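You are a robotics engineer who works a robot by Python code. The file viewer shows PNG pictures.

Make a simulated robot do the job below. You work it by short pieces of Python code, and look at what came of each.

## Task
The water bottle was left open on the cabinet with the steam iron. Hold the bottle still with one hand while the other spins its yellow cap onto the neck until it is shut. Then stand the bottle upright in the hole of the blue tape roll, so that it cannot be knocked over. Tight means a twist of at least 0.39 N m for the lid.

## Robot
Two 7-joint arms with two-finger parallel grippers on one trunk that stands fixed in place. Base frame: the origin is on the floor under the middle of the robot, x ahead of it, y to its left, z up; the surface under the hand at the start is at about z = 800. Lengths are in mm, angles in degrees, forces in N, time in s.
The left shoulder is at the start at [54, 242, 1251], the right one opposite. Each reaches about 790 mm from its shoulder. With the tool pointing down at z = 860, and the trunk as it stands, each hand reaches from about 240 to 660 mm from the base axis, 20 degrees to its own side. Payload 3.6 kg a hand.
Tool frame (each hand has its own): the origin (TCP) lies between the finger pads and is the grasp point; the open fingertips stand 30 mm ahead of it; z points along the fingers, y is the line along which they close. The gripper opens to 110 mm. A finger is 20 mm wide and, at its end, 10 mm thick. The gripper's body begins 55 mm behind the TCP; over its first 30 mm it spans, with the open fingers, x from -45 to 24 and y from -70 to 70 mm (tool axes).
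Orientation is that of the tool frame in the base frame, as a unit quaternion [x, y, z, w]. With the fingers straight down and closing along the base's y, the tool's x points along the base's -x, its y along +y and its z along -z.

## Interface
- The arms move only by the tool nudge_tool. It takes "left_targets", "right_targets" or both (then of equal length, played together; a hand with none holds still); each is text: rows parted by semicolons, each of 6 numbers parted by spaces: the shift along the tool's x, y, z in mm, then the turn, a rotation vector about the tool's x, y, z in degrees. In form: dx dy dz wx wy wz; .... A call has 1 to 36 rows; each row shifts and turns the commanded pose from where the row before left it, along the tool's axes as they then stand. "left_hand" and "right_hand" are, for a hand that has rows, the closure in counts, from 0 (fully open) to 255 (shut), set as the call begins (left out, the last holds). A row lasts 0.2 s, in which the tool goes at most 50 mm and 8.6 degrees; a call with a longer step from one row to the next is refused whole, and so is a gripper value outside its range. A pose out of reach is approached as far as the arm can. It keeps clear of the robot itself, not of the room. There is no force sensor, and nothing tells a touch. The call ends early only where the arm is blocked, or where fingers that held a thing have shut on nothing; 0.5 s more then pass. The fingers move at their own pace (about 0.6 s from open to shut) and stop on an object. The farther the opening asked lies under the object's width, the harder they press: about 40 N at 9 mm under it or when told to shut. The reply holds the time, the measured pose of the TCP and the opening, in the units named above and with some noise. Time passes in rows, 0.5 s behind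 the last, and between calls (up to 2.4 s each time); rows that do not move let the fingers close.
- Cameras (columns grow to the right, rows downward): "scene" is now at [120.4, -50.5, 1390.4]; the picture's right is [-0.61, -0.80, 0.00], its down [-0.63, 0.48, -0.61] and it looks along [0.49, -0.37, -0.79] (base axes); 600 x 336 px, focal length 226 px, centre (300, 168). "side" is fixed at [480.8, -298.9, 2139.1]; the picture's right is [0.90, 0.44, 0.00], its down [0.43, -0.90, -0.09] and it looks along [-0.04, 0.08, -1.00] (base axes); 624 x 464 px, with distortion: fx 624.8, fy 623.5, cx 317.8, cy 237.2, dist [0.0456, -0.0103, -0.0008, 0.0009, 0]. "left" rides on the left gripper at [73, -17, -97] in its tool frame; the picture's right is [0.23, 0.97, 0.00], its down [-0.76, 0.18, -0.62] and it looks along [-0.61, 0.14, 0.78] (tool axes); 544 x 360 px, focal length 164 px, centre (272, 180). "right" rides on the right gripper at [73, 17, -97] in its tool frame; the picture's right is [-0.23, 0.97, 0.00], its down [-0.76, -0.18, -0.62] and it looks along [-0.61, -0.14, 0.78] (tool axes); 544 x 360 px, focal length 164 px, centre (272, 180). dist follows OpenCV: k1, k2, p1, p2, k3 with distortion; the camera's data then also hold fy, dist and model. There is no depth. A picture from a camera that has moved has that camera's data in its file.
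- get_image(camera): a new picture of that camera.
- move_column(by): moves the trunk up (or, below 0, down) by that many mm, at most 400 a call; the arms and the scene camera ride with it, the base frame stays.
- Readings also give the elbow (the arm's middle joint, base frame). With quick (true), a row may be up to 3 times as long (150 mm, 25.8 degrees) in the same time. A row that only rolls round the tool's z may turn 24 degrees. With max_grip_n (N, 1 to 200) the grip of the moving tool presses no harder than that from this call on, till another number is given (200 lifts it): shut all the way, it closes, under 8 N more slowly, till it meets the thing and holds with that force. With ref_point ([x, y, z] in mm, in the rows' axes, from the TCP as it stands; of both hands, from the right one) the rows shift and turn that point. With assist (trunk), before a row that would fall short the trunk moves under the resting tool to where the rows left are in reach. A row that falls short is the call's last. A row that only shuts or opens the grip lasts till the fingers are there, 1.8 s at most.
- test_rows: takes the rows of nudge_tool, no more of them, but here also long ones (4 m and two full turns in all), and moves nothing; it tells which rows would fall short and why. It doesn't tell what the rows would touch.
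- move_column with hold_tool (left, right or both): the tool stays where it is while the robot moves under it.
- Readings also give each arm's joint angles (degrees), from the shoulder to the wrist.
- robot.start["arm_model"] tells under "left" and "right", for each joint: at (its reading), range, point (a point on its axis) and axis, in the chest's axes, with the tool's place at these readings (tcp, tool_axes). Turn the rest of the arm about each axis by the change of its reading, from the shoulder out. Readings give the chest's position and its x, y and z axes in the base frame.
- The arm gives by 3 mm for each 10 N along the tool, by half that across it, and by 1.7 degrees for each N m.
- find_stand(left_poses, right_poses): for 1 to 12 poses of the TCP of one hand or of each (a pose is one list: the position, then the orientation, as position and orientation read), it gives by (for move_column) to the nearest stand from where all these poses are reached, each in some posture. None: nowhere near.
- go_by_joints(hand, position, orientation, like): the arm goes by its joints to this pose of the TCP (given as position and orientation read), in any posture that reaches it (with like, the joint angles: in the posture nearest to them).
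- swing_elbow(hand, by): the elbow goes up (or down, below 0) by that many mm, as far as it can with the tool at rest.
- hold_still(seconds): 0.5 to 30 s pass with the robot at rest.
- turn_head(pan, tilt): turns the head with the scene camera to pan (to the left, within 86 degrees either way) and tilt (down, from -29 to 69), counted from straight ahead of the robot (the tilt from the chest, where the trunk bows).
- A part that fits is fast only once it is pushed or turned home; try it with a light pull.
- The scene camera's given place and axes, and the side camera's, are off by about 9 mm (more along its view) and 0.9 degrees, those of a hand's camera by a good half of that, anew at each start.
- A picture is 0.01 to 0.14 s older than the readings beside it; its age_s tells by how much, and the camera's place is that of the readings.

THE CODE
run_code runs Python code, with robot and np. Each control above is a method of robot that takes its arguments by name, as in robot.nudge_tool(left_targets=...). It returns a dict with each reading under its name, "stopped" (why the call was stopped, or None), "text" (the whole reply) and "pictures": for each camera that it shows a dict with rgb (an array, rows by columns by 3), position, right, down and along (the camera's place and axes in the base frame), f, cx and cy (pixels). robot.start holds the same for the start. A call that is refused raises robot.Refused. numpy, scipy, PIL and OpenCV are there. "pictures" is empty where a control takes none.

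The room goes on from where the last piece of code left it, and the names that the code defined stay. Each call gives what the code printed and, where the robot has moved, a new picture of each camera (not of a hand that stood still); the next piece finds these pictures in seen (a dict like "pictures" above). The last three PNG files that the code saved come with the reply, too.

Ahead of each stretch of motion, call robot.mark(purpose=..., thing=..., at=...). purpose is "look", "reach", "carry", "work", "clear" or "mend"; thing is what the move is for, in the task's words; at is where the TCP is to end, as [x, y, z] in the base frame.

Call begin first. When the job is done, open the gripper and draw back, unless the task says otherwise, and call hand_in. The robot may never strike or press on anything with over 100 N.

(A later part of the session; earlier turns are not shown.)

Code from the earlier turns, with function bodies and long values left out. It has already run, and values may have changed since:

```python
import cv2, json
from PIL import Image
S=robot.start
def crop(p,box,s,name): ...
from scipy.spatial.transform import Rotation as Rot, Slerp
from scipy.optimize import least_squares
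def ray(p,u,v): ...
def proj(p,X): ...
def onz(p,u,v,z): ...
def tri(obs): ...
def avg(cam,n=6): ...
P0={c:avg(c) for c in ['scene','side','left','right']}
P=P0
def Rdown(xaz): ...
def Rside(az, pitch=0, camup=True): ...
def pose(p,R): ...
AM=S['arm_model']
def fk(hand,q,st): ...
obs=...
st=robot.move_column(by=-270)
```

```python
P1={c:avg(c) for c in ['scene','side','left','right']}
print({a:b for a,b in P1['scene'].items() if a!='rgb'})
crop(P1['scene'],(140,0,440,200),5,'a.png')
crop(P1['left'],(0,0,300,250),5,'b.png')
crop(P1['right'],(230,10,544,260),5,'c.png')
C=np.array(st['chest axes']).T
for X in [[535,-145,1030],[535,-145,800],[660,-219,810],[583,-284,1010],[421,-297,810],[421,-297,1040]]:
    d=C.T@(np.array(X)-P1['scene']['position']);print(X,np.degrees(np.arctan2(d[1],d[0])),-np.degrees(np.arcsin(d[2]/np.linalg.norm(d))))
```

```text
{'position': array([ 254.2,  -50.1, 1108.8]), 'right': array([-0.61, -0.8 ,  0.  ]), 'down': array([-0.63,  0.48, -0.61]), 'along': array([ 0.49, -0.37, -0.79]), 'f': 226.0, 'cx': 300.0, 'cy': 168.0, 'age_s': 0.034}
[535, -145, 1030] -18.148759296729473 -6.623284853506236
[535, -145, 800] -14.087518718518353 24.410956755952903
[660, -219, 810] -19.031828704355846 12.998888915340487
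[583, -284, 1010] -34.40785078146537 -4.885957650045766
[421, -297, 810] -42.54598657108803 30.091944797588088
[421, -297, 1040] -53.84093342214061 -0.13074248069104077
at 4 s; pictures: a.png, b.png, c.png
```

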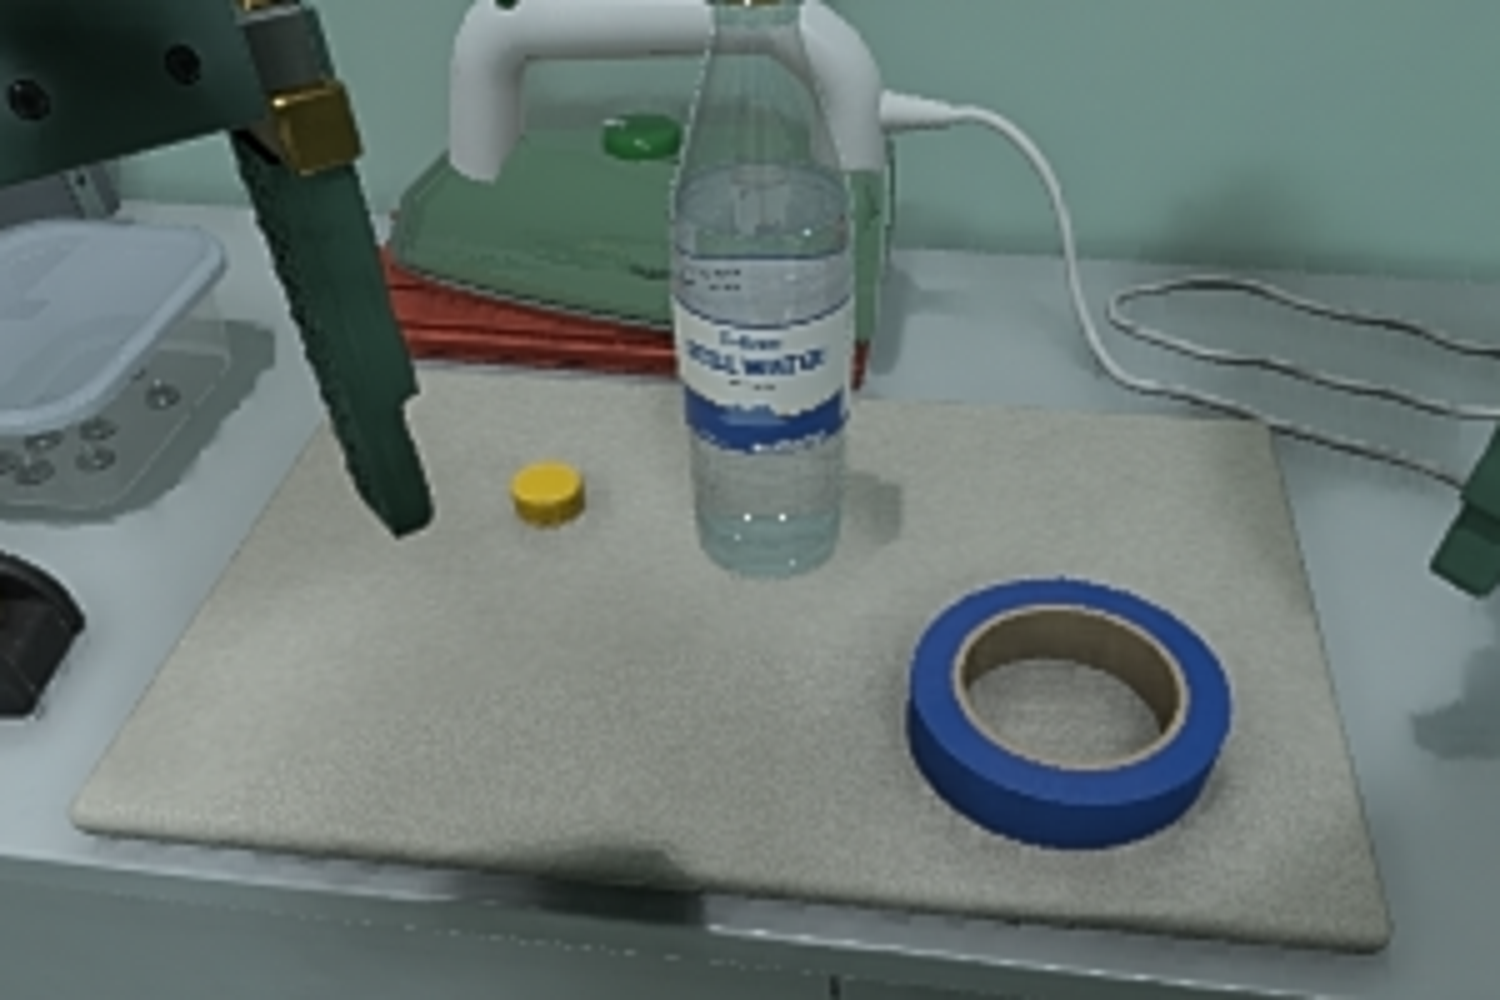

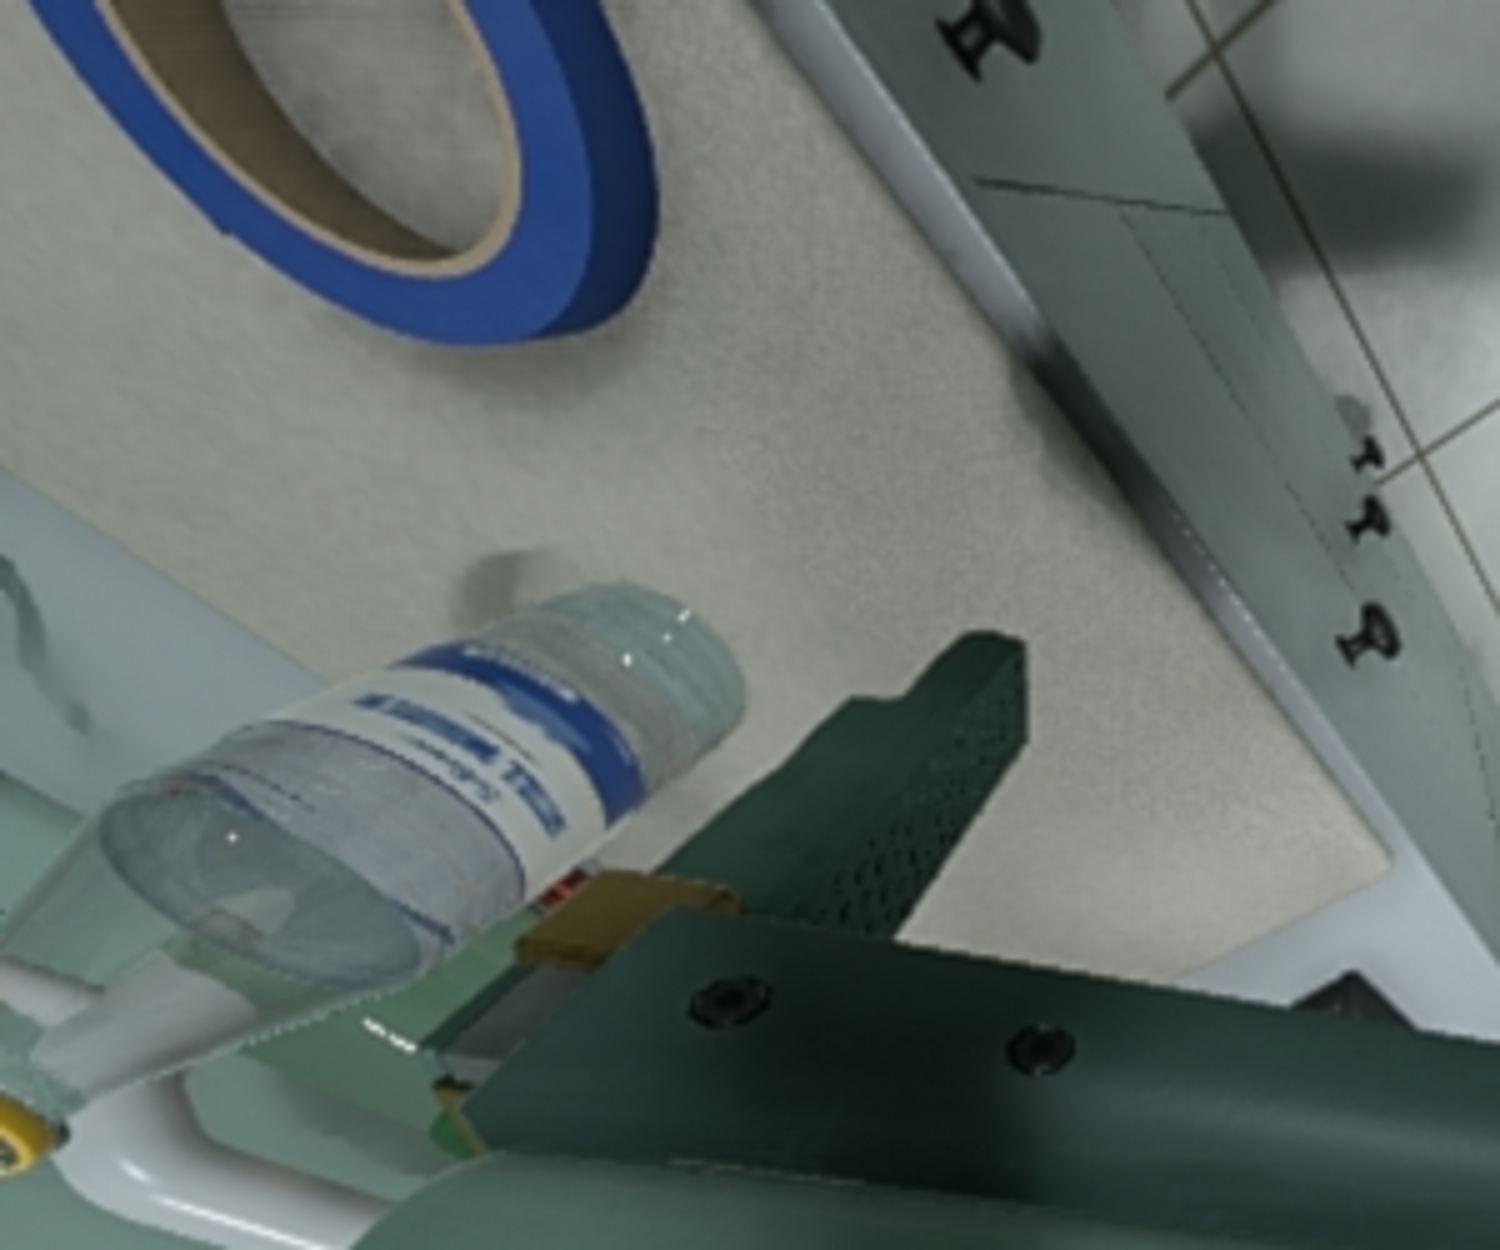

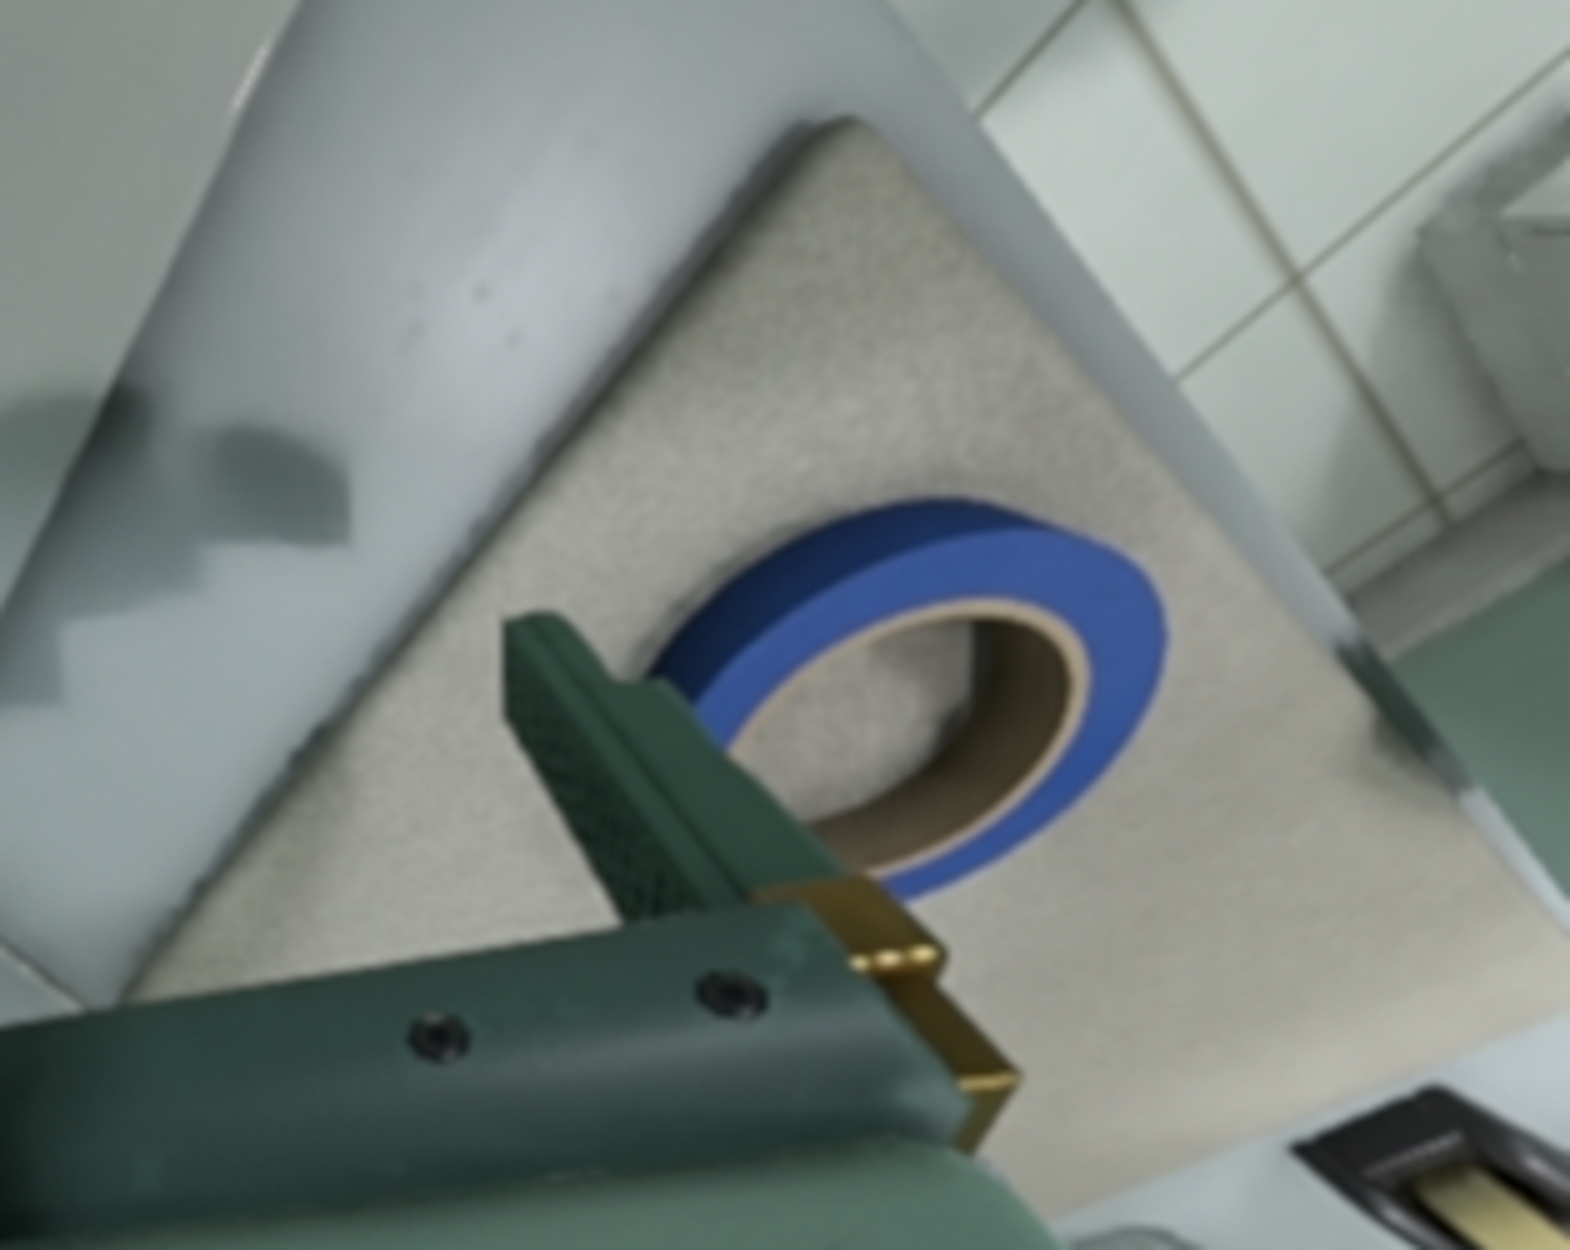

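```python
robot.mark(purpose='look',thing='neck of the water bottle',at=st['left_position'])
st=robot.turn_head(pan=-32,tilt=30)
print(st['text'])
P2={c:avg(c) for c in ['scene']}
print({a:b for a,b in P2['scene'].items() if a!='rgb'})
crop(P2['scene'],(140,60,480,320),4,'a.png')
```

```text
t: 5.0
left_position: [474.8, -32.9, 999.9]
left_orientation: [-0.001, 1.0, 0.0, 0.002]
left_opening: 109.9
left_joint angles: [151.0, 6.5, -94.9, 88.6, 163.9, -110.9, 116.9]
left_elbow: [403.3, 248.7, 1167.8]
right_position: [355.4, -445.8, 911.3]
right_orientation: [-0.001, 1.0, -0.002, -0.001]
right_opening: 110.2
right_joint angles: [61.7, 124.2, -30.3, 129.0, 149.9, -101.5, 49.1]
right_elbow: [73.7, -507.9, 1118.7]
trunk travel left (down, up): [-96.0, 667.0]
chest position: [138.2, 0.2, 982.2]
chest axes: [[0.9229, 0.0001, -0.3852], [0.0, 1.0, 0.0002], [0.3852, -0.0002, 0.9229]]
head pan, tilt: [-32.0, 29.9]
{'position': array([ 275. ,  -54. , 1145.2]), 'right': array([-0.53, -0.85,  0.  ]), 'down': array([-0.42,  0.26, -0.87]), 'along': array([ 0.73, -0.46, -0.5 ]), 'f': 226.0, 'cx': 300.0, 'cy': 168.0, 'age_s': 0.032}
at 5 s; pictures: scene, side, a.png
```

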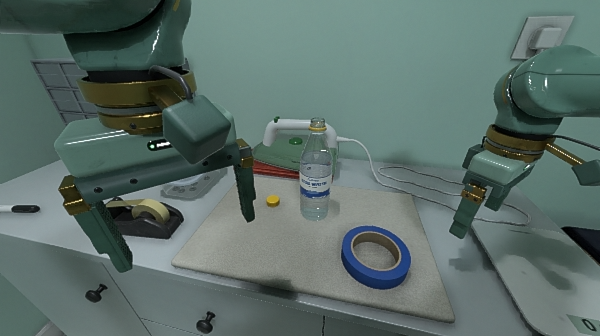

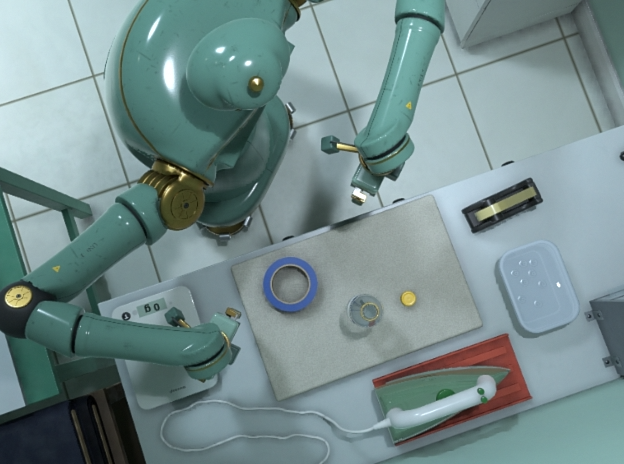

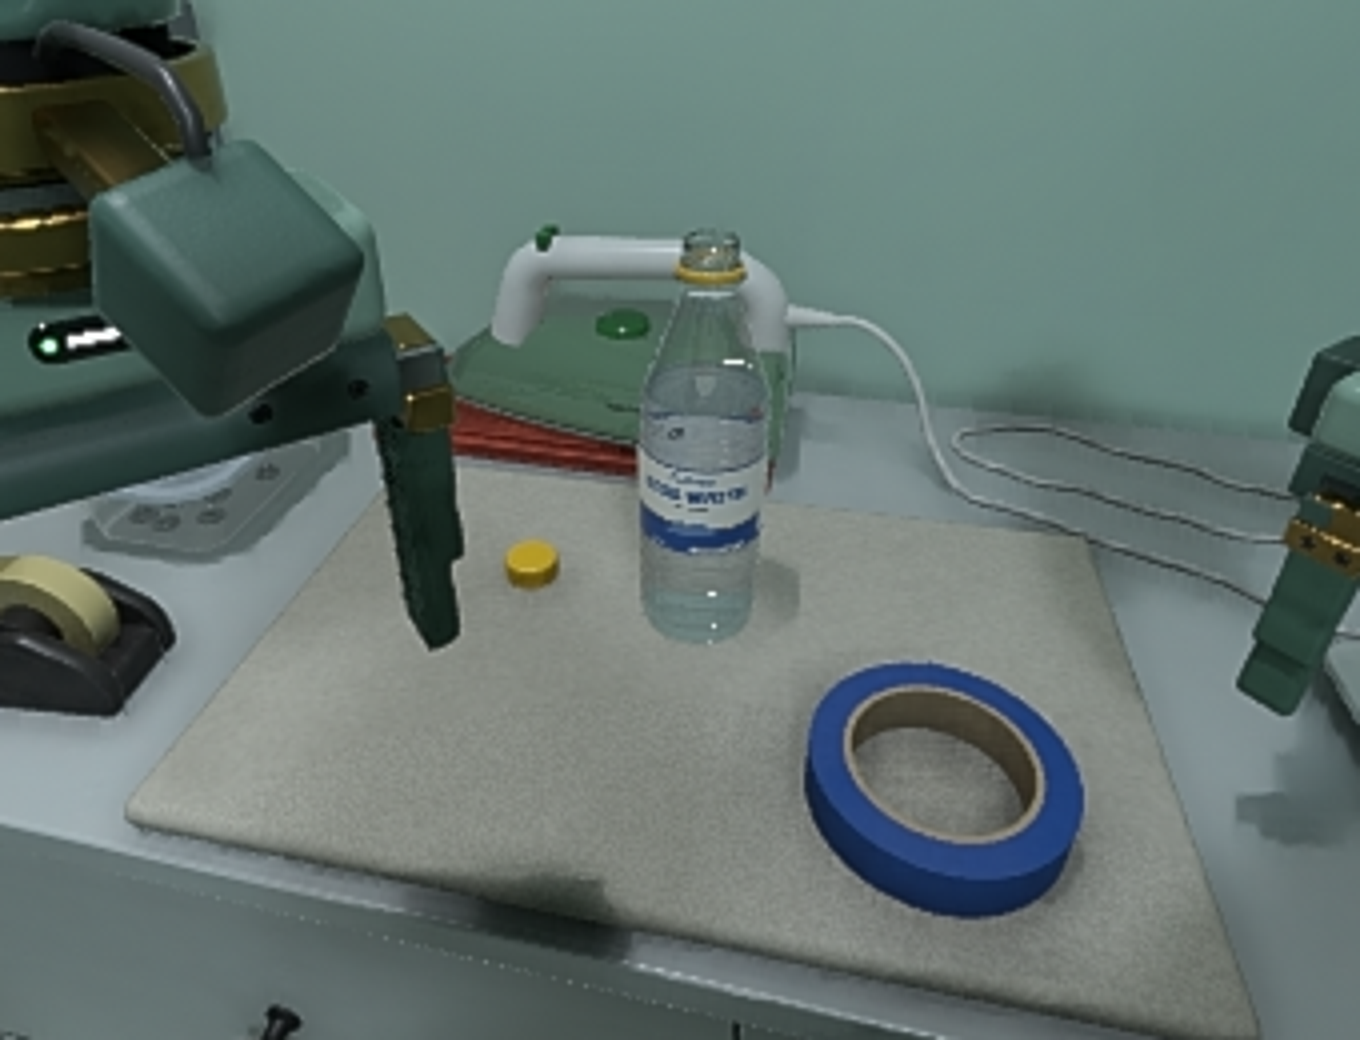

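```python
def grab(cams,n=6):
    out={}
    for cam in cams:
        rs=[robot.get_image(camera=cam) for i in range(n)]
        ps=[r['pictures'][cam] for r in rs]
        p=dict(ps[0]); p['rgb']=np.mean([q['rgb'].astype(float) for q in ps],0)
        for k in ['position','right','down','along']: p[k]=np.mean([q[k] for q in ps],0)
        p['cam']=cam; out[cam]=p
    return out
r=robot.get_image(camera='left');print(r.keys(),r['text'])
P2=grab(['scene','side','left','right'])
def TP(st,h): return np.array(st[h+'_position'],float),Rot.from_quat(st[h+'_orientation'])
def show(p,box,s,name=None,pts=[],col=(255,0,0)):
    im=Image.fromarray(np.clip(p['rgb'],0,255).astype(np.uint8)).crop(box)
    im=np.array(im.resize((im.width*s,im.height*s),Image.BICUBIC))
    for u,v in pts: cv2.circle(im,(int(round((u-box[0])*s)),int(round((v-box[1])*s))),1,col,-1)
    if name: Image.fromarray(im).save(name)
    return im
tips=np.array([[10,-55,30],[-10,-55,30],[10,55,30],[-10,55,30]],float)
ims=[]
for h in ['left','right']:
    t,R=TP(st,h);uv=proj(P2[h],t+R.apply(tips));print(h,uv)
    ims.append(show(P2[h],(130,110,400,250),6,None,uv))
Image.fromarray(np.vstack(ims)).save('a.png')
ims=[]
for h,box in [('left',(95,225,155,285)),('left',(220,175,280,235)),('right',(435,190,495,250))]:
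    t,R=TP(st,h);uv=proj(P2['scene'],t+R.apply(tips));print(h,uv)
    ims.append(show(P2['scene'],box,9,None,uv))
Image.fromarray(np.hstack(ims)).save('b.png')
```

```text
dict_keys(['stopped', 'text', 'taken', 'pictures']) taken
left [[205.79 133.83]
 [206.19 154.96]
 [331.17 160.16]
 [322.08 177.26]]
right [[211.28 159.19]
 [220.63 176.51]
 [338.19 132.33]
 [337.82 153.84]]
left [[233.04 226.18]
 [227.52 215.38]
 [105.76 275.83]
 [107.89 258.87]]
left [[233.04 226.18]
 [227.52 215.38]
 [105.76 275.83]
 [107.89 258.87]]
right [[498.77 214.82]
 [485.57 208.4 ]
 [466.13 241.56]
 [452.4  233.1 ]]
at 5 s; pictures: a.png, b.png
```

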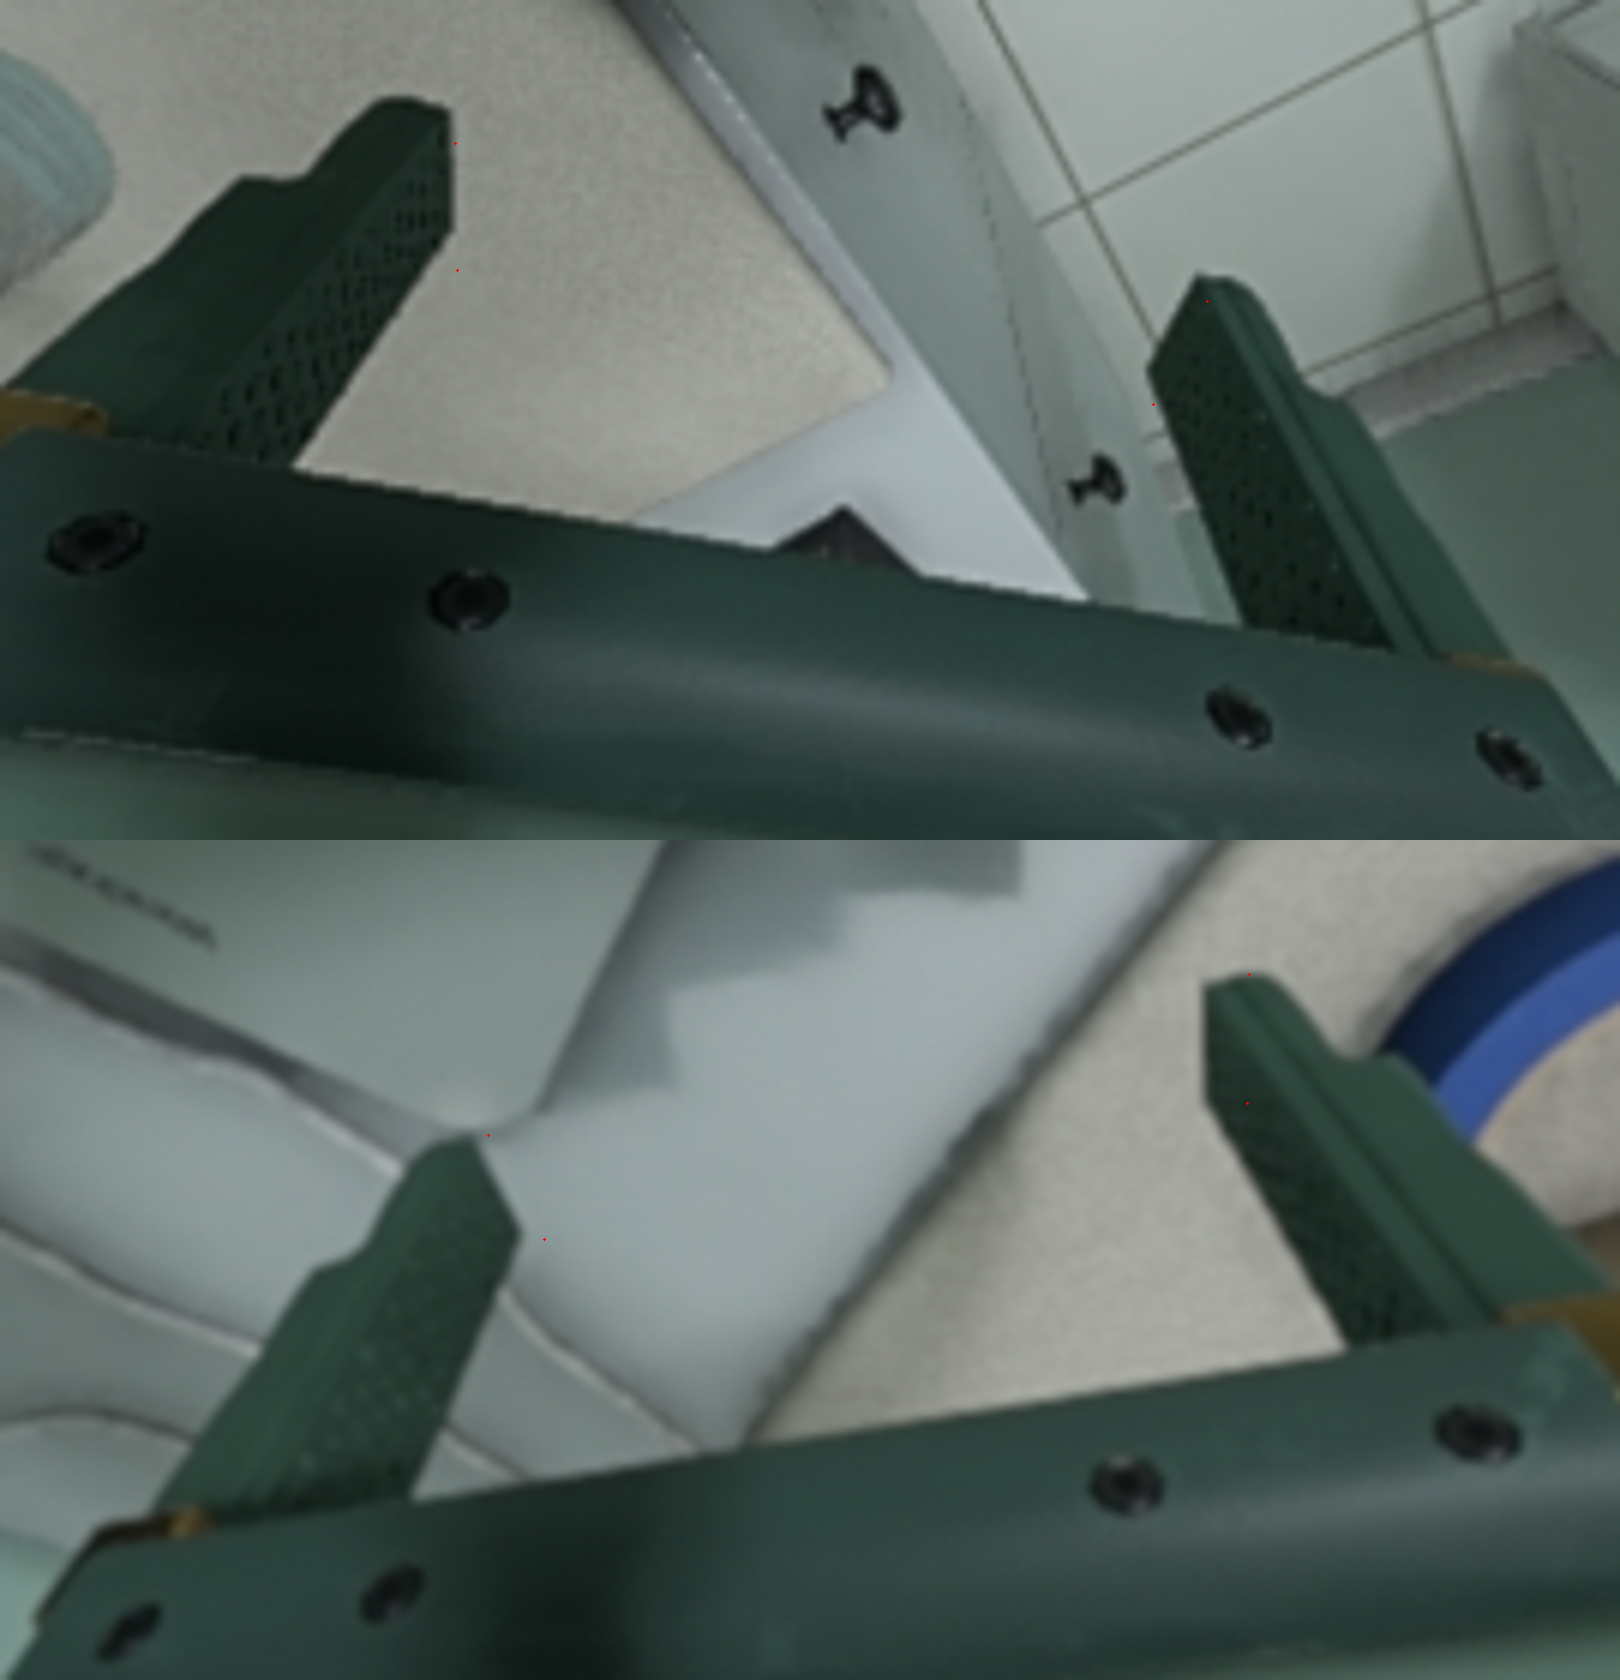

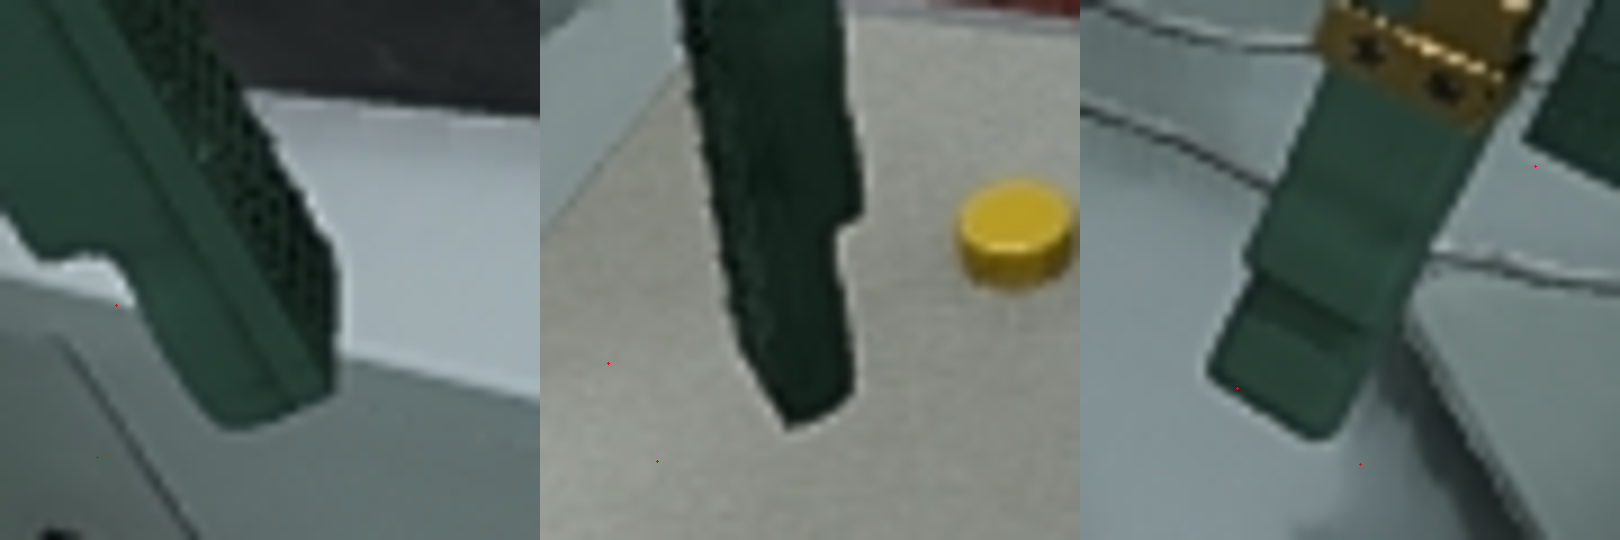

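```python
for D in (P0,P1,P2):
    for c in D: D[c]['cam']=c
def camR(p):
    M=np.c_[p['right'],p['down'],p['along']];U,_,V=np.linalg.svd(M);return U@V
# nominal camera in tool frame
CT={}
for h,sg in [('left',1),('right',-1)]:
    t,R=TP(S,h);p=S['pictures'][h]
    CT[h]=(R.inv().apply(p['position']-t),R.as_matrix().T@camR(p));print(h,CT[h][0],CT[h][1].T.round(4).tolist())
    t,R=TP(st,h);p=P2[h];print(R.inv().apply(p['position']-t),(R.as_matrix().T@camR(p)).T.round(4).tolist())
from scipy import ndimage as ndi
def contour(p,kind,box,thr=None):
    im=p['rgb'].astype(float)
    if kind=='blue': f=im[...,2]-im[...,0]
    else: f=(im[...,0]+im[...,1])/2-im[...,2]
    sub=f[box[1]:box[3],box[0]:box[2]].astype(np.float32);s=6
    up=cv2.resize(sub,None,fx=s,fy=s,interpolation=cv2.INTER_CUBIC)
    if thr is None: thr=np.median(sub)+0.45*(np.percentile(sub,98)-np.median(sub))
    cs,_=cv2.findContours((up>thr).astype(np.uint8),cv2.RETR_LIST,cv2.CHAIN_APPROX_NONE)
    cs=sorted(cs,key=lambda c:-cv2.contourArea(c))
    return [(c[:,0,:]+0.5)/s+np.array(box[:2]) for c in cs]
def sub(c,n): return c[np.linspace(0,len(c)-1,n,endpoint=False).astype(int)]
TAPE=[]
for p,box in [(P0['scene'],(280,158,330,203)),(P0['side'],(255,250,325,320)),(P0['right'],(305,70,370,135)),(P1['scene'],(312,108,395,178)),(P2['scene'],(333,218,420,296))]:
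    cs=contour(p,'blue',box);TAPE.append((p,sub(cs[0],20),sub(cs[1],20)))
cs=contour(P0['left'],'blue',(140,0,210,68));TAPE.append((P0['left'],sub(cs[0][cs[0][:,1]>2],20),sub(cs[1],20)))
cs=contour(P1['left'],'blue',(0,0,150,85))[0];cs=cs[cs[:,1]>2]
rr=np.array([np.linalg.norm(onz(P1['left'],u,v,830)[:2]-[421,-297]) for u,v in cs]);TAPE.append((P1['left'],sub(cs[rr>53],20),sub(cs[rr<45],20)))
CAP=[]
for p,box in [(P0['scene'],(234,138,255,160)),(P0['side'],(394,284,424,314)),(P1['scene'],(236,85,264,112)),(P2['scene'],(260,189,287,214))]:
    CAP.append((p,sub(contour(p,'y',box)[0],16)))
ims=[]
for p,a,b in TAPE:
    c=np.maximum(a.mean(0).astype(int),66);ims.append(show(p,(c[0]-66,c[1]-66,c[0]+66,c[1]+66),3,None,np.r_[a,b]))
ims.append(ims[0]*0)
Image.fromarray(np.vstack([np.hstack(ims[:4]),np.hstack(ims[4:])])).save('a.png')
show(P2['scene'],(255,110,345,225),10,'b.png',CAP[3][1])
show(P2['scene'],(60,140,260,220),7,'c.png')
```

```text
left [ 73.23 -16.65 -97.4 ] [[0.2262, 0.9741, 0.0001], [-0.7614, 0.1769, -0.6236], [-0.6075, 0.141, 0.7817]]
[ 74.04 -14.95 -97.5 ] [[0.2264, 0.974, -0.001], [-0.7634, 0.1768, -0.6212], [-0.6049, 0.1413, 0.7836]]
right [ 72.97  15.75 -96.93] [[-0.2263, 0.9741, 0.0006], [-0.7614, -0.1765, -0.6237], [-0.6075, -0.1416, 0.7816]]
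[ 72.56  15.86 -96.22] [[-0.2283, 0.9736, 0.0032], [-0.7614, -0.1765, -0.6238], [-0.6068, -0.1448, 0.7815]]
at 5 s; pictures: a.png, b.png, c.png
```

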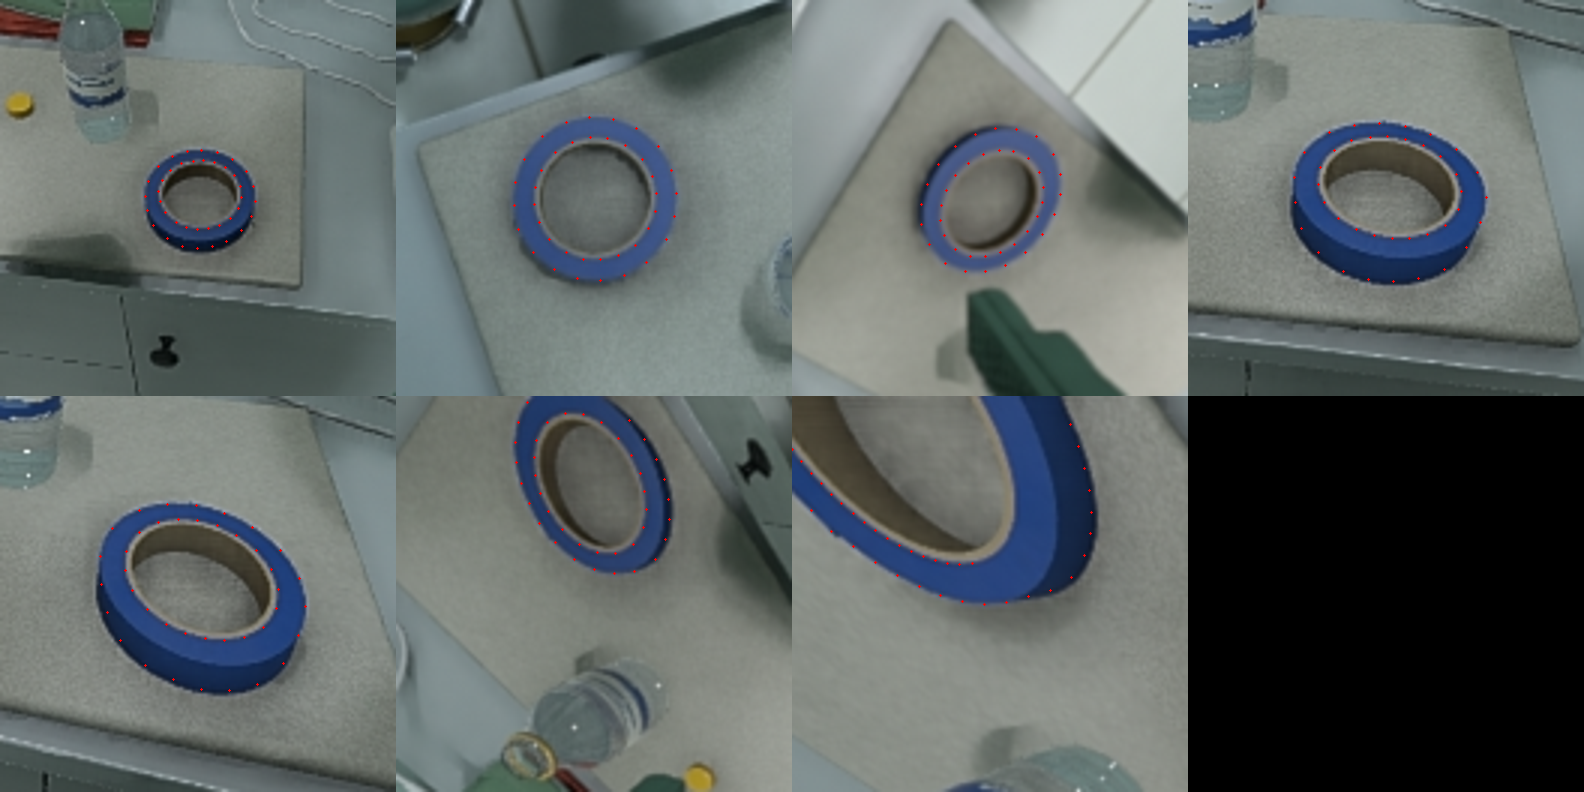

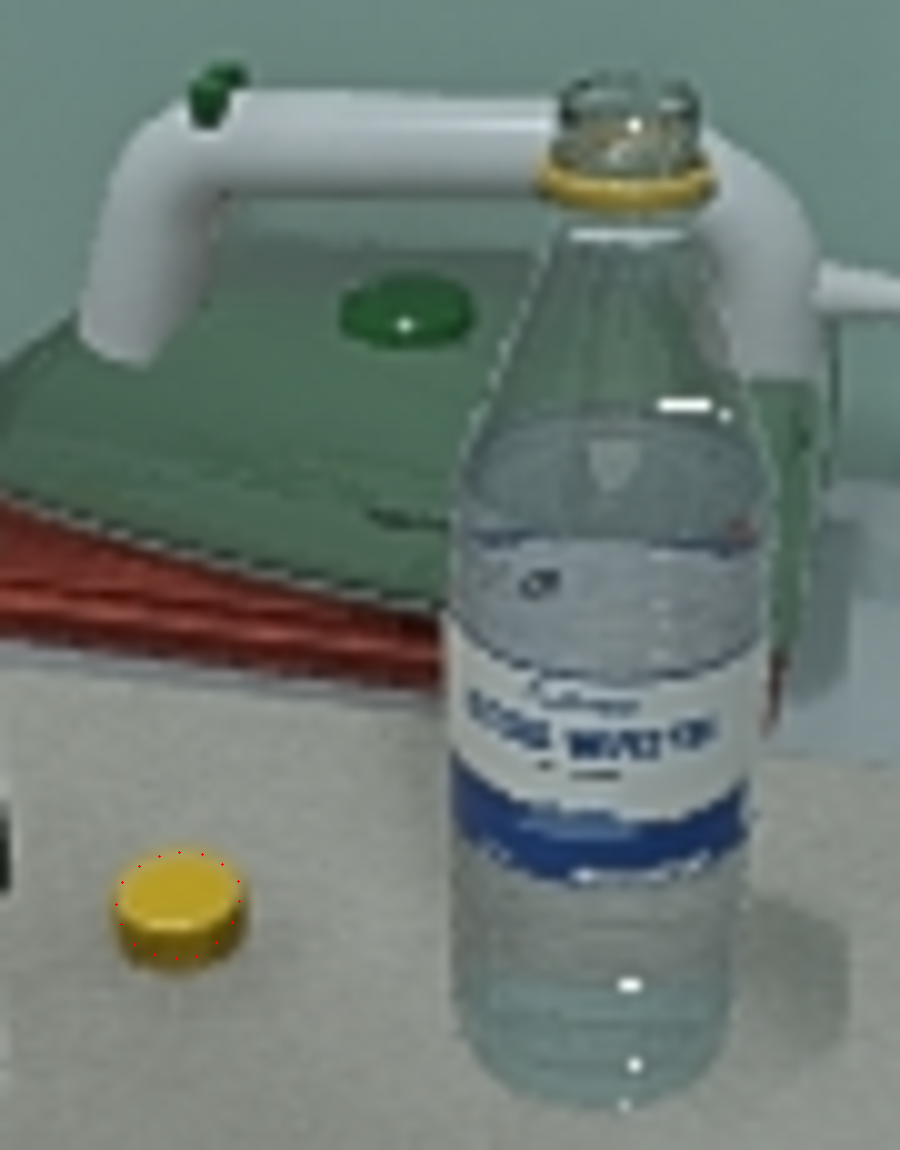

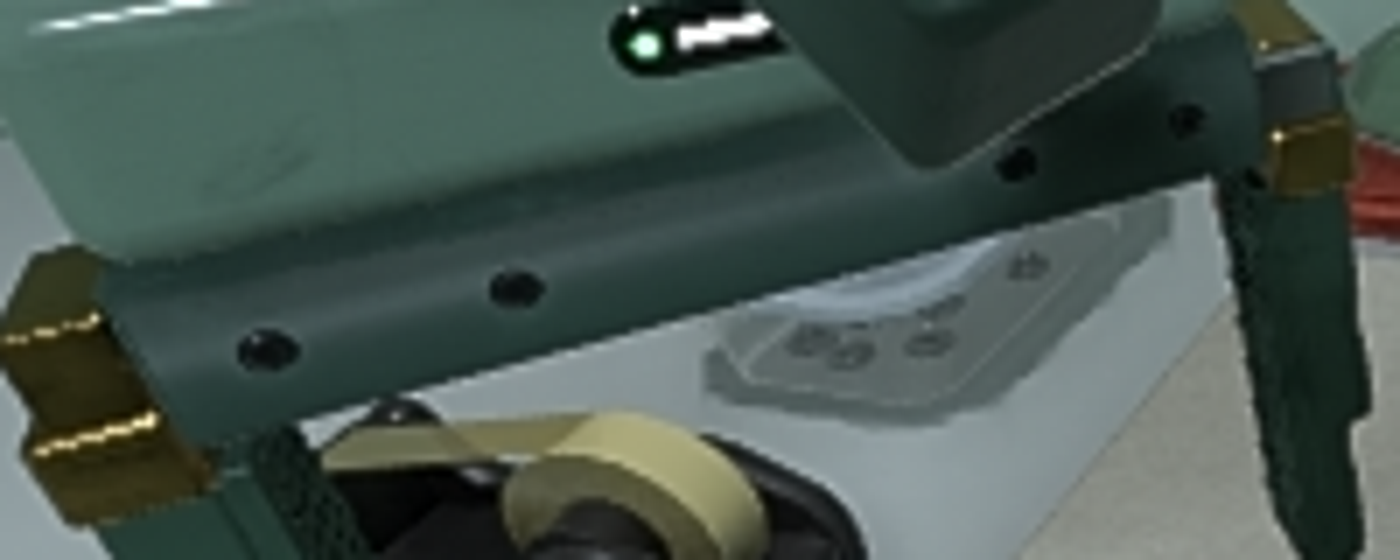

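```python
CT['left']=(np.array([73.2,-16.8,-97.2]),CT['left'][1]);CT['right']=(np.array([73.2,16.8,-97.2]),CT['right'][1])
def toolpose(p):
    c,M=CT[p['cam']];R=camR(p)@M.T;return p['position']-R@c,R
V={} ; PRI={}
for c in ['scene','side','left','right']:
    k=1 if c in('scene','side') else 0.55
    V[c]=np.zeros(6);PRI[c]=(np.zeros(6),np.array([8,8,12,.8,.8,.8])*k)
def var(n,v,s=None):
    V[n]=np.atleast_1d(np.array(v,float))
    if s is not None: PRI[n]=(V[n].copy(),np.array(s,float))
var('zm',804);var('tape',[421,-297,830,41,57]);var('cap',[660,-219,12,15]);var('bot',[583,-284,998,1012,31])
for k,v in dict(FL=[609,6],FR=[294,-321],BR=[508,-526],BL=[827,-200]).items():var(k,v)
var('screw',[24,30,55,-62],[10]*4);var('tip',[10,55,30],[.5,.3,.5]);var('knob',[835,-327,941]);var('led',[24,10,-90],[20]*3)
def fix(p,v=None):
    v=(V if v is None else v)[p['cam']];M=p.setdefault('M',None)
    if M is None: M=p['M']=camR(p)
    q=dict(p);q['position']=p['position']+M@v[:3];N=M@Rot.from_rotvec(np.radians(v[3:])).as_matrix()
    q['right'],q['down'],q['along']=N.T;return q
def rays(q,uv):
    uv=np.atleast_2d(uv).astype(float)
    if 'dist' in q:
        K=np.array([[q['f'],0,q['cx']],[0,q['fy'],q['cy']],[0,0,1]]);xy=cv2.undistortPoints(uv[:,None,:],K,np.array(q['dist']))[:,0]
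    else: xy=(uv-[q['cx'],q['cy']])/q['f']
    return q['position'],q['along']+xy[:,:1]*q['right']+xy[:,1:]*q['down']
def cyl(q,uv,c,z0,z1,r):
    o,d=rays(q,uv);t=((np.array(c)-o[:2])@d[:,:2].T)/(d[:,:2]**2).sum(1)
    ta=(z0-o[2])/d[:,2];tb=(z1-o[2])/d[:,2];t=np.clip(t,np.minimum(ta,tb),np.maximum(ta,tb))
    return (np.linalg.norm(o[:2]+t[:,None]*d[:,:2]-c,axis=1)-r)/t*q['f']
OBS=[]
def pt(p,fn,u,v,s=0.6): OBS.append((p,lambda q,W,fn=fn,u=u,v=v,s=s:(proj(q,fn(W))[0]-[u,v])/s))
def tpt(p,hp,fn,u,v,s=0.5):
    t,R=toolpose(hp);pt(p,lambda W,fn=fn:t+R@fn(W),u,v,s)
mat=lambda k:(lambda W:np.r_[W[k],W['zm']])
tip=lambda a,b:(lambda W:W['tip']*[a,b,1])
scr=lambda i:(lambda W:np.array([W['screw'][0],np.sign(i)*W['screw'][abs(i)],W['screw'][3]]))
for k,o in obs.items():
    for c,u,v in o: pt(P0[c],mat(k),u,v)
for k,(u,v) in dict(FL=(68,818),FR=(1394,938),BR=(1268,422)).items(): pt(P1['scene'],mat(k),140+u/5,v/5,.8)
for k,(u,v) in dict(FL=(121,815),BR=(1085,533)).items(): pt(P2['scene'],mat(k),140+u/4,60+v/4,.8)
pt(P1['left'],mat('FL'),1396/5,868/5,.8);pt(P1['right'],mat('FR'),230+850/5,10+108/5,1.5)
for h,L in [('left',[(450,111),(453,230),(1199,273),(1149,371),(97,542),(469,599),(1239,717),(1509,759)]),('right',[(472,294),(521,392),(1204,145),(1204,261),(129,790),(391,754),(1127,646),(1479,593)])]:
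    for fn,(u,v) in zip([tip(1,-1),tip(-1,-1),tip(1,1),tip(-1,1),scr(-2),scr(-1),scr(1),scr(2)],L): tpt(P2[h],P2[h],fn,130+u/6,110+v/6,.4)
for fn,u,v in [(tip(1,1),95+336/9,225+393/9),(tip(-1,1),95+338/9,225+258/9),(tip(1,-1),220+248/9,175+432/9),(tip(-1,-1),220+200/9,175+350/9),(scr(2),60+268/7,140+350/7),(scr(1),60+516/7,140+288/7),(scr(-1),60+1016/7,140+162/7),(scr(-2),60+1186/7,140+119/7)]:
    tpt(P2['scene'],P2['left'],fn,u,v,1.2)
tpt(P2['scene'],P2['right'],tip(-1,-1),435+442/9,190+141/9,1)
tpt(P0['scene'],P0['left'],tip(1,-1),543/3,202/3,1);tpt(P0['scene'],P0['left'],tip(1,1),270/3,290/3,1)
tpt(P0['scene'],P0['left'],scr(2),78/3,22/3,1);tpt(P0['scene'],P0['left'],scr(1),164/3,9/3,1)
ring=lambda W:W['bot'][:3]
pt(P0['scene'],ring,265.5,108);pt(P0['side'],ring,370,311.8,.3);pt(P0['left'],ring,153.8,120.2);pt(P2['scene'],ring,317.8,127.5,.4)
pt(P2['scene'],lambda W:W['bot'][[0,1,3]],318,119.9,.4)
pt(P0['scene'],lambda W:W['knob'],110+777/6,70+74/6);pt(P0['side'],lambda W:W['knob'],220+1043/4,170+885/4);pt(P2['scene'],lambda W:W['knob'],275.8,119.8)
pt(P0['left'],lambda W:np.r_[W['cap'][:2],W['zm']+W['cap'][2]],209.7,127.8)
for p,a,b in TAPE:
    OBS.append((p,lambda q,W,b=b:cyl(q,b,W['tape'][:2],W['tape'][2],W['tape'][2],W['tape'][3])/1.0))
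    OBS.append((p,lambda q,W,a=a:cyl(q,a,W['tape'][:2],W['zm'][0],W['tape'][2],W['tape'][4])/2.0))
def ycont(p,box,thr=None):
    im=p['rgb'].astype(float)[box[1]:box[3],box[0]:box[2]];s=6
    f=((im[...,0]-im[...,2])/(im[...,0]+im[...,2]+10)).astype(np.float32)
    up=cv2.resize(f,None,fx=s,fy=s,interpolation=cv2.INTER_CUBIC)
    if thr is None: thr=np.percentile(f,30)+0.42*(np.percentile(f,95)-np.percentile(f,30))
    cs,_=cv2.findContours((up>thr).astype(np.uint8),cv2.RETR_LIST,cv2.CHAIN_APPROX_NONE)
    return (max(cs,key=cv2.contourArea)[:,0,:]+0.5)/s+np.array(box[:2])
def addcap(p,a,s=0.7): OBS.append((p,lambda q,W,a=a:cyl(q,a,W['cap'][:2],W['zm'][0],W['zm'][0]+W['cap'][2],W['cap'][3])/s))
for p,box in [(P0['scene'],(234,138,255,160)),(P0['side'],(394,284,424,314)),(P1['scene'],(236,85,264,112)),(P2['scene'],(260,189,287,214))]: addcap(p,sub(ycont(p,box),16))
def addbot(p,a,s=0.7): OBS.append((p,lambda q,W,a=np.array(a):cyl(q,a,W['bot'][:2],700,1100,W['bot'][4])/s))
addbot(P2['scene'],[(255+44.7,110+65),(255+45.2,110+79),(255+76.3,110+66),(255+74.8,110+81)])
addbot(P1['scene'],[(140+674/5,300/5),(140+686/5,410/5),(140+855/5,300/5),(140+846/5,410/5)])
addbot(P1['left'],[(400/5,660/5),(300/5,704/5),(630/5,812/5),(540/5,889/5)])
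def solve(free=None,verbose=True):
    keys=list(V) if free is None else free
    def unpack(x):
        W=dict(V);i=0
        for k in keys: n=len(V[k]);W[k]=x[i:i+n];i+=n
        return W
    def parts(x):
        W=unpack(x);cache={};out=[]
        for p,fn in OBS:
            if id(p) not in cache: cache[id(p)]=fix(p,W)
            out.append(fn(cache[id(p)],W))
        for k,(m,s) in PRI.items(): out.append((W[k]-m)/s)
        return out
    r=least_squares(lambda x:np.concatenate(parts(x)),np.concatenate([V[k] for k in keys]),loss='soft_l1',f_scale=2,max_nfev=40)
    sd=unpack(np.sqrt(np.diag(np.linalg.pinv(r.jac.T@r.jac))));V.update(unpack(r.x))
    if verbose:
        for k in keys: print(k,V[k],'+-',sd[k])
        for i,e in enumerate(parts(r.x)[:len(OBS)]):
            if np.abs(e).max()>2: print('big',i,OBS[i][0]['cam'],e if len(e)<5 else np.abs(e).max())
solve()
```

```text
scene [-11.2   -1.4  -18.63  -0.28   0.05   0.21] +- [0.62 0.74 0.65 0.08 0.08 0.07]
side [ 0.89 -1.62  8.49  0.61  0.4  -0.4 ] +- [4.42 6.02 3.74 0.27 0.2  0.16]
left [ 3.4   4.93 -3.41 -0.02 -0.06 -0.31] +- [0.23 0.4  0.77 0.11 0.09 0.08]
right [ 1.78  2.11 -5.78  0.33  0.56 -0.07] +- [0.32 0.41 0.78 0.11 0.12 0.09]
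zm [815.45] +- [1.23]
tape [ 424.01 -286.77  839.33   42.18   55.08] +- [0.7  0.63 1.11 0.2  0.38]
cap [ 658.08 -205.38   10.43   15.09] +- [1.31 0.71 0.78 0.31]
bot [ 580.17 -269.69 1013.78 1027.77   31.78] +- [1.08 0.88 1.15 1.08 0.39]
FL [606.43  18.12] +- [1.39 0.78]
FR [ 293.96 -309.63] +- [0.79 0.92]
BR [ 506.97 -511.86] +- [1.23 1.35]
BL [ 819.28 -186.47] +- [2.06 1.36]
screw [ 22.6   25.3   46.09 -63.34] +- [0.57 0.26 0.45 0.74]
tip [ 9.53 55.82 29.89] +- [0.15 0.28 0.48]
knob [ 831.68 -309.07  951.75] +- [2.07 1.41 1.97]
led [ 24.  10. -90.] +- [20. 20. 20.]
big 3 right [2.17 0.69]
big 15 scene [ 0.37 -2.13]
at 5 s; pictures: none, as the robot has not moved
```

```python
def rows_from(p0,R0,path):
    out=[];p,R=np.array(p0,float),R0
    for p1,R1 in path:
        out.append(np.r_[R.inv().apply(np.array(p1)-p),(R.inv()*R1).as_rotvec(degrees=True)]);p,R=np.array(p1,float),R1
    return out
def txt(rows): return '; '.join(' '.join('%.3f'%v for v in r) for r in rows)
CMD={'left':(np.array([474.7,-33,1000.]),Rdown(180)),'right':(np.array([355.8,-446,910.5]),Rdown(180))}
def ik(hand,p,R,q0,st,elb=None):
    m=AM[hand];lo,hi=np.array(m['range']).T
    def f(q):
        t,Rq,pts=fk(hand,q,st)
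        e=[t-p,(Rq.inv()*R).as_rotvec(degrees=True)*4,(q-q0)*0.004]
        if elb is not None:e.append([(pts[3][2]-elb)*0.03])
        return np.concatenate(e)
    r=least_squares(f,np.clip(q0,lo+.1,hi-.1),bounds=(lo,hi));return r.x,np.linalg.norm(r.fun[:6])
B=np.array([580.2,-269.7,918.])
for camup in [True,False]:
  for az in [-45,-60]:
    for elb in [900,1000,1100]:
      for sg in [1,-1]:
        best=None
        for q5 in [-100,0,100]:
          for q7 in [-100,100]:
            q,e=ik('left',B,Rside(az,0,camup),np.array([110,0,-70,60,q5,sg*40,q7]),st,elb)
            if best is None or e<best[1]:best=(q,e)
        print(camup,az,elb,best[0].round(0),round(best[1],1),fk('left',best[0],st)[2][3].round(0))
```

```text
True -45 900 [ 98. -11. -87.  86. 153.  60.  67.] 0.0 [447. 154. 900.]
True -45 900 [ 98. -11. -87.  86.   5. -60. -81.] 0.0 [447. 154. 900.]
True -45 1000 [ 119.  -13. -106.   86.  158.   64.   94.] 0.0 [ 452.  142. 1000.]
True -45 1000 [ 119.  -13. -106.   86.   12.  -64.  -51.] 0.0 [ 452.  142. 1000.]
True -45 1100 [ 139.  -23. -125.   86.   19.  -64.  -22.] 0.0 [ 412.   98. 1085.]
True -45 1100 [ 139.  -23. -125.   86.   19.  -64.  -22.] 0.0 [ 412.   98. 1085.]
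True -60 900 [ 98.  -6. -85.  85.   3. -35. -91.] 0.0 [454. 182. 900.]
True -60 900 [ 98.  -6. -85.  85.   3. -35. -91.] 0.0 [454. 182. 900.]
True -60 1000 [ 119.   -8. -107.   85.  151.   41.  111.] 0.0 [ 460.  171. 1000.]
True -60 1000 [ 119.   -8. -107.   85.   -8.  -41.  -48.] 0.0 [ 461.  171. 1000.]
True -60 1100 [ 143.  -21. -133.   85.  145.   53.  150.] 0.0 [ 411.  108. 1099.]
True -60 1100 [ 143.  -21. -133.   85.  145.   53.  149.] 0.0 [ 411.  109. 1099.]
False -45 900 [  98.  -11.  -87.   86.  153.   60. -113.] 0.0 [447. 154. 900.]
False -45 900 [ 98. -11. -87.  86.   5. -60.  99.] 0.0 [447. 154. 900.]
False -45 1000 [ 119.  -13. -106.   86.  158.   64.  -86.] 0.0 [ 452.  142. 1000.]
False -45 1000 [ 119.  -13. -106.   86.   12.  -64.  129.] 0.0 [ 452.  142. 1000.]
False -45 1100 [ 139.  -23. -125.   86.   19.  -64.  158.] 0.0 [ 412.   98. 1085.]
False -45 1100 [ 139.  -23. -125.   86.   19.  -64.  158.] 0.0 [ 412.   98. 1085.]
False -60 900 [ 98.  -6. -85.  85.   3. -35.  89.] 0.0 [455. 182. 900.]
False -60 900 [ 98.  -6. -85.  85.   3. -35.  89.] 0.0 [455. 182. 900.]
False -60 1000 [ 119.   -8. -107.   85.  151.   41.  -69.] 0.0 [ 461.  172. 1000.]
False -60 1000 [ 119.   -8. -107.   85.   -8.  -41.  132.] 0.0 [ 461.  172. 1000.]
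False -60 1100 [ 143.  -21. -133.   85.  145.   53.  -31.] 0.0 [ 411.  109. 1099.]
False -60 1100 [ 142.  -21. -133.   85.  145.   53.  -31.] 0.0 [ 412.  109. 1098.]
at 5 s; pictures: none, as the robot has not moved
```

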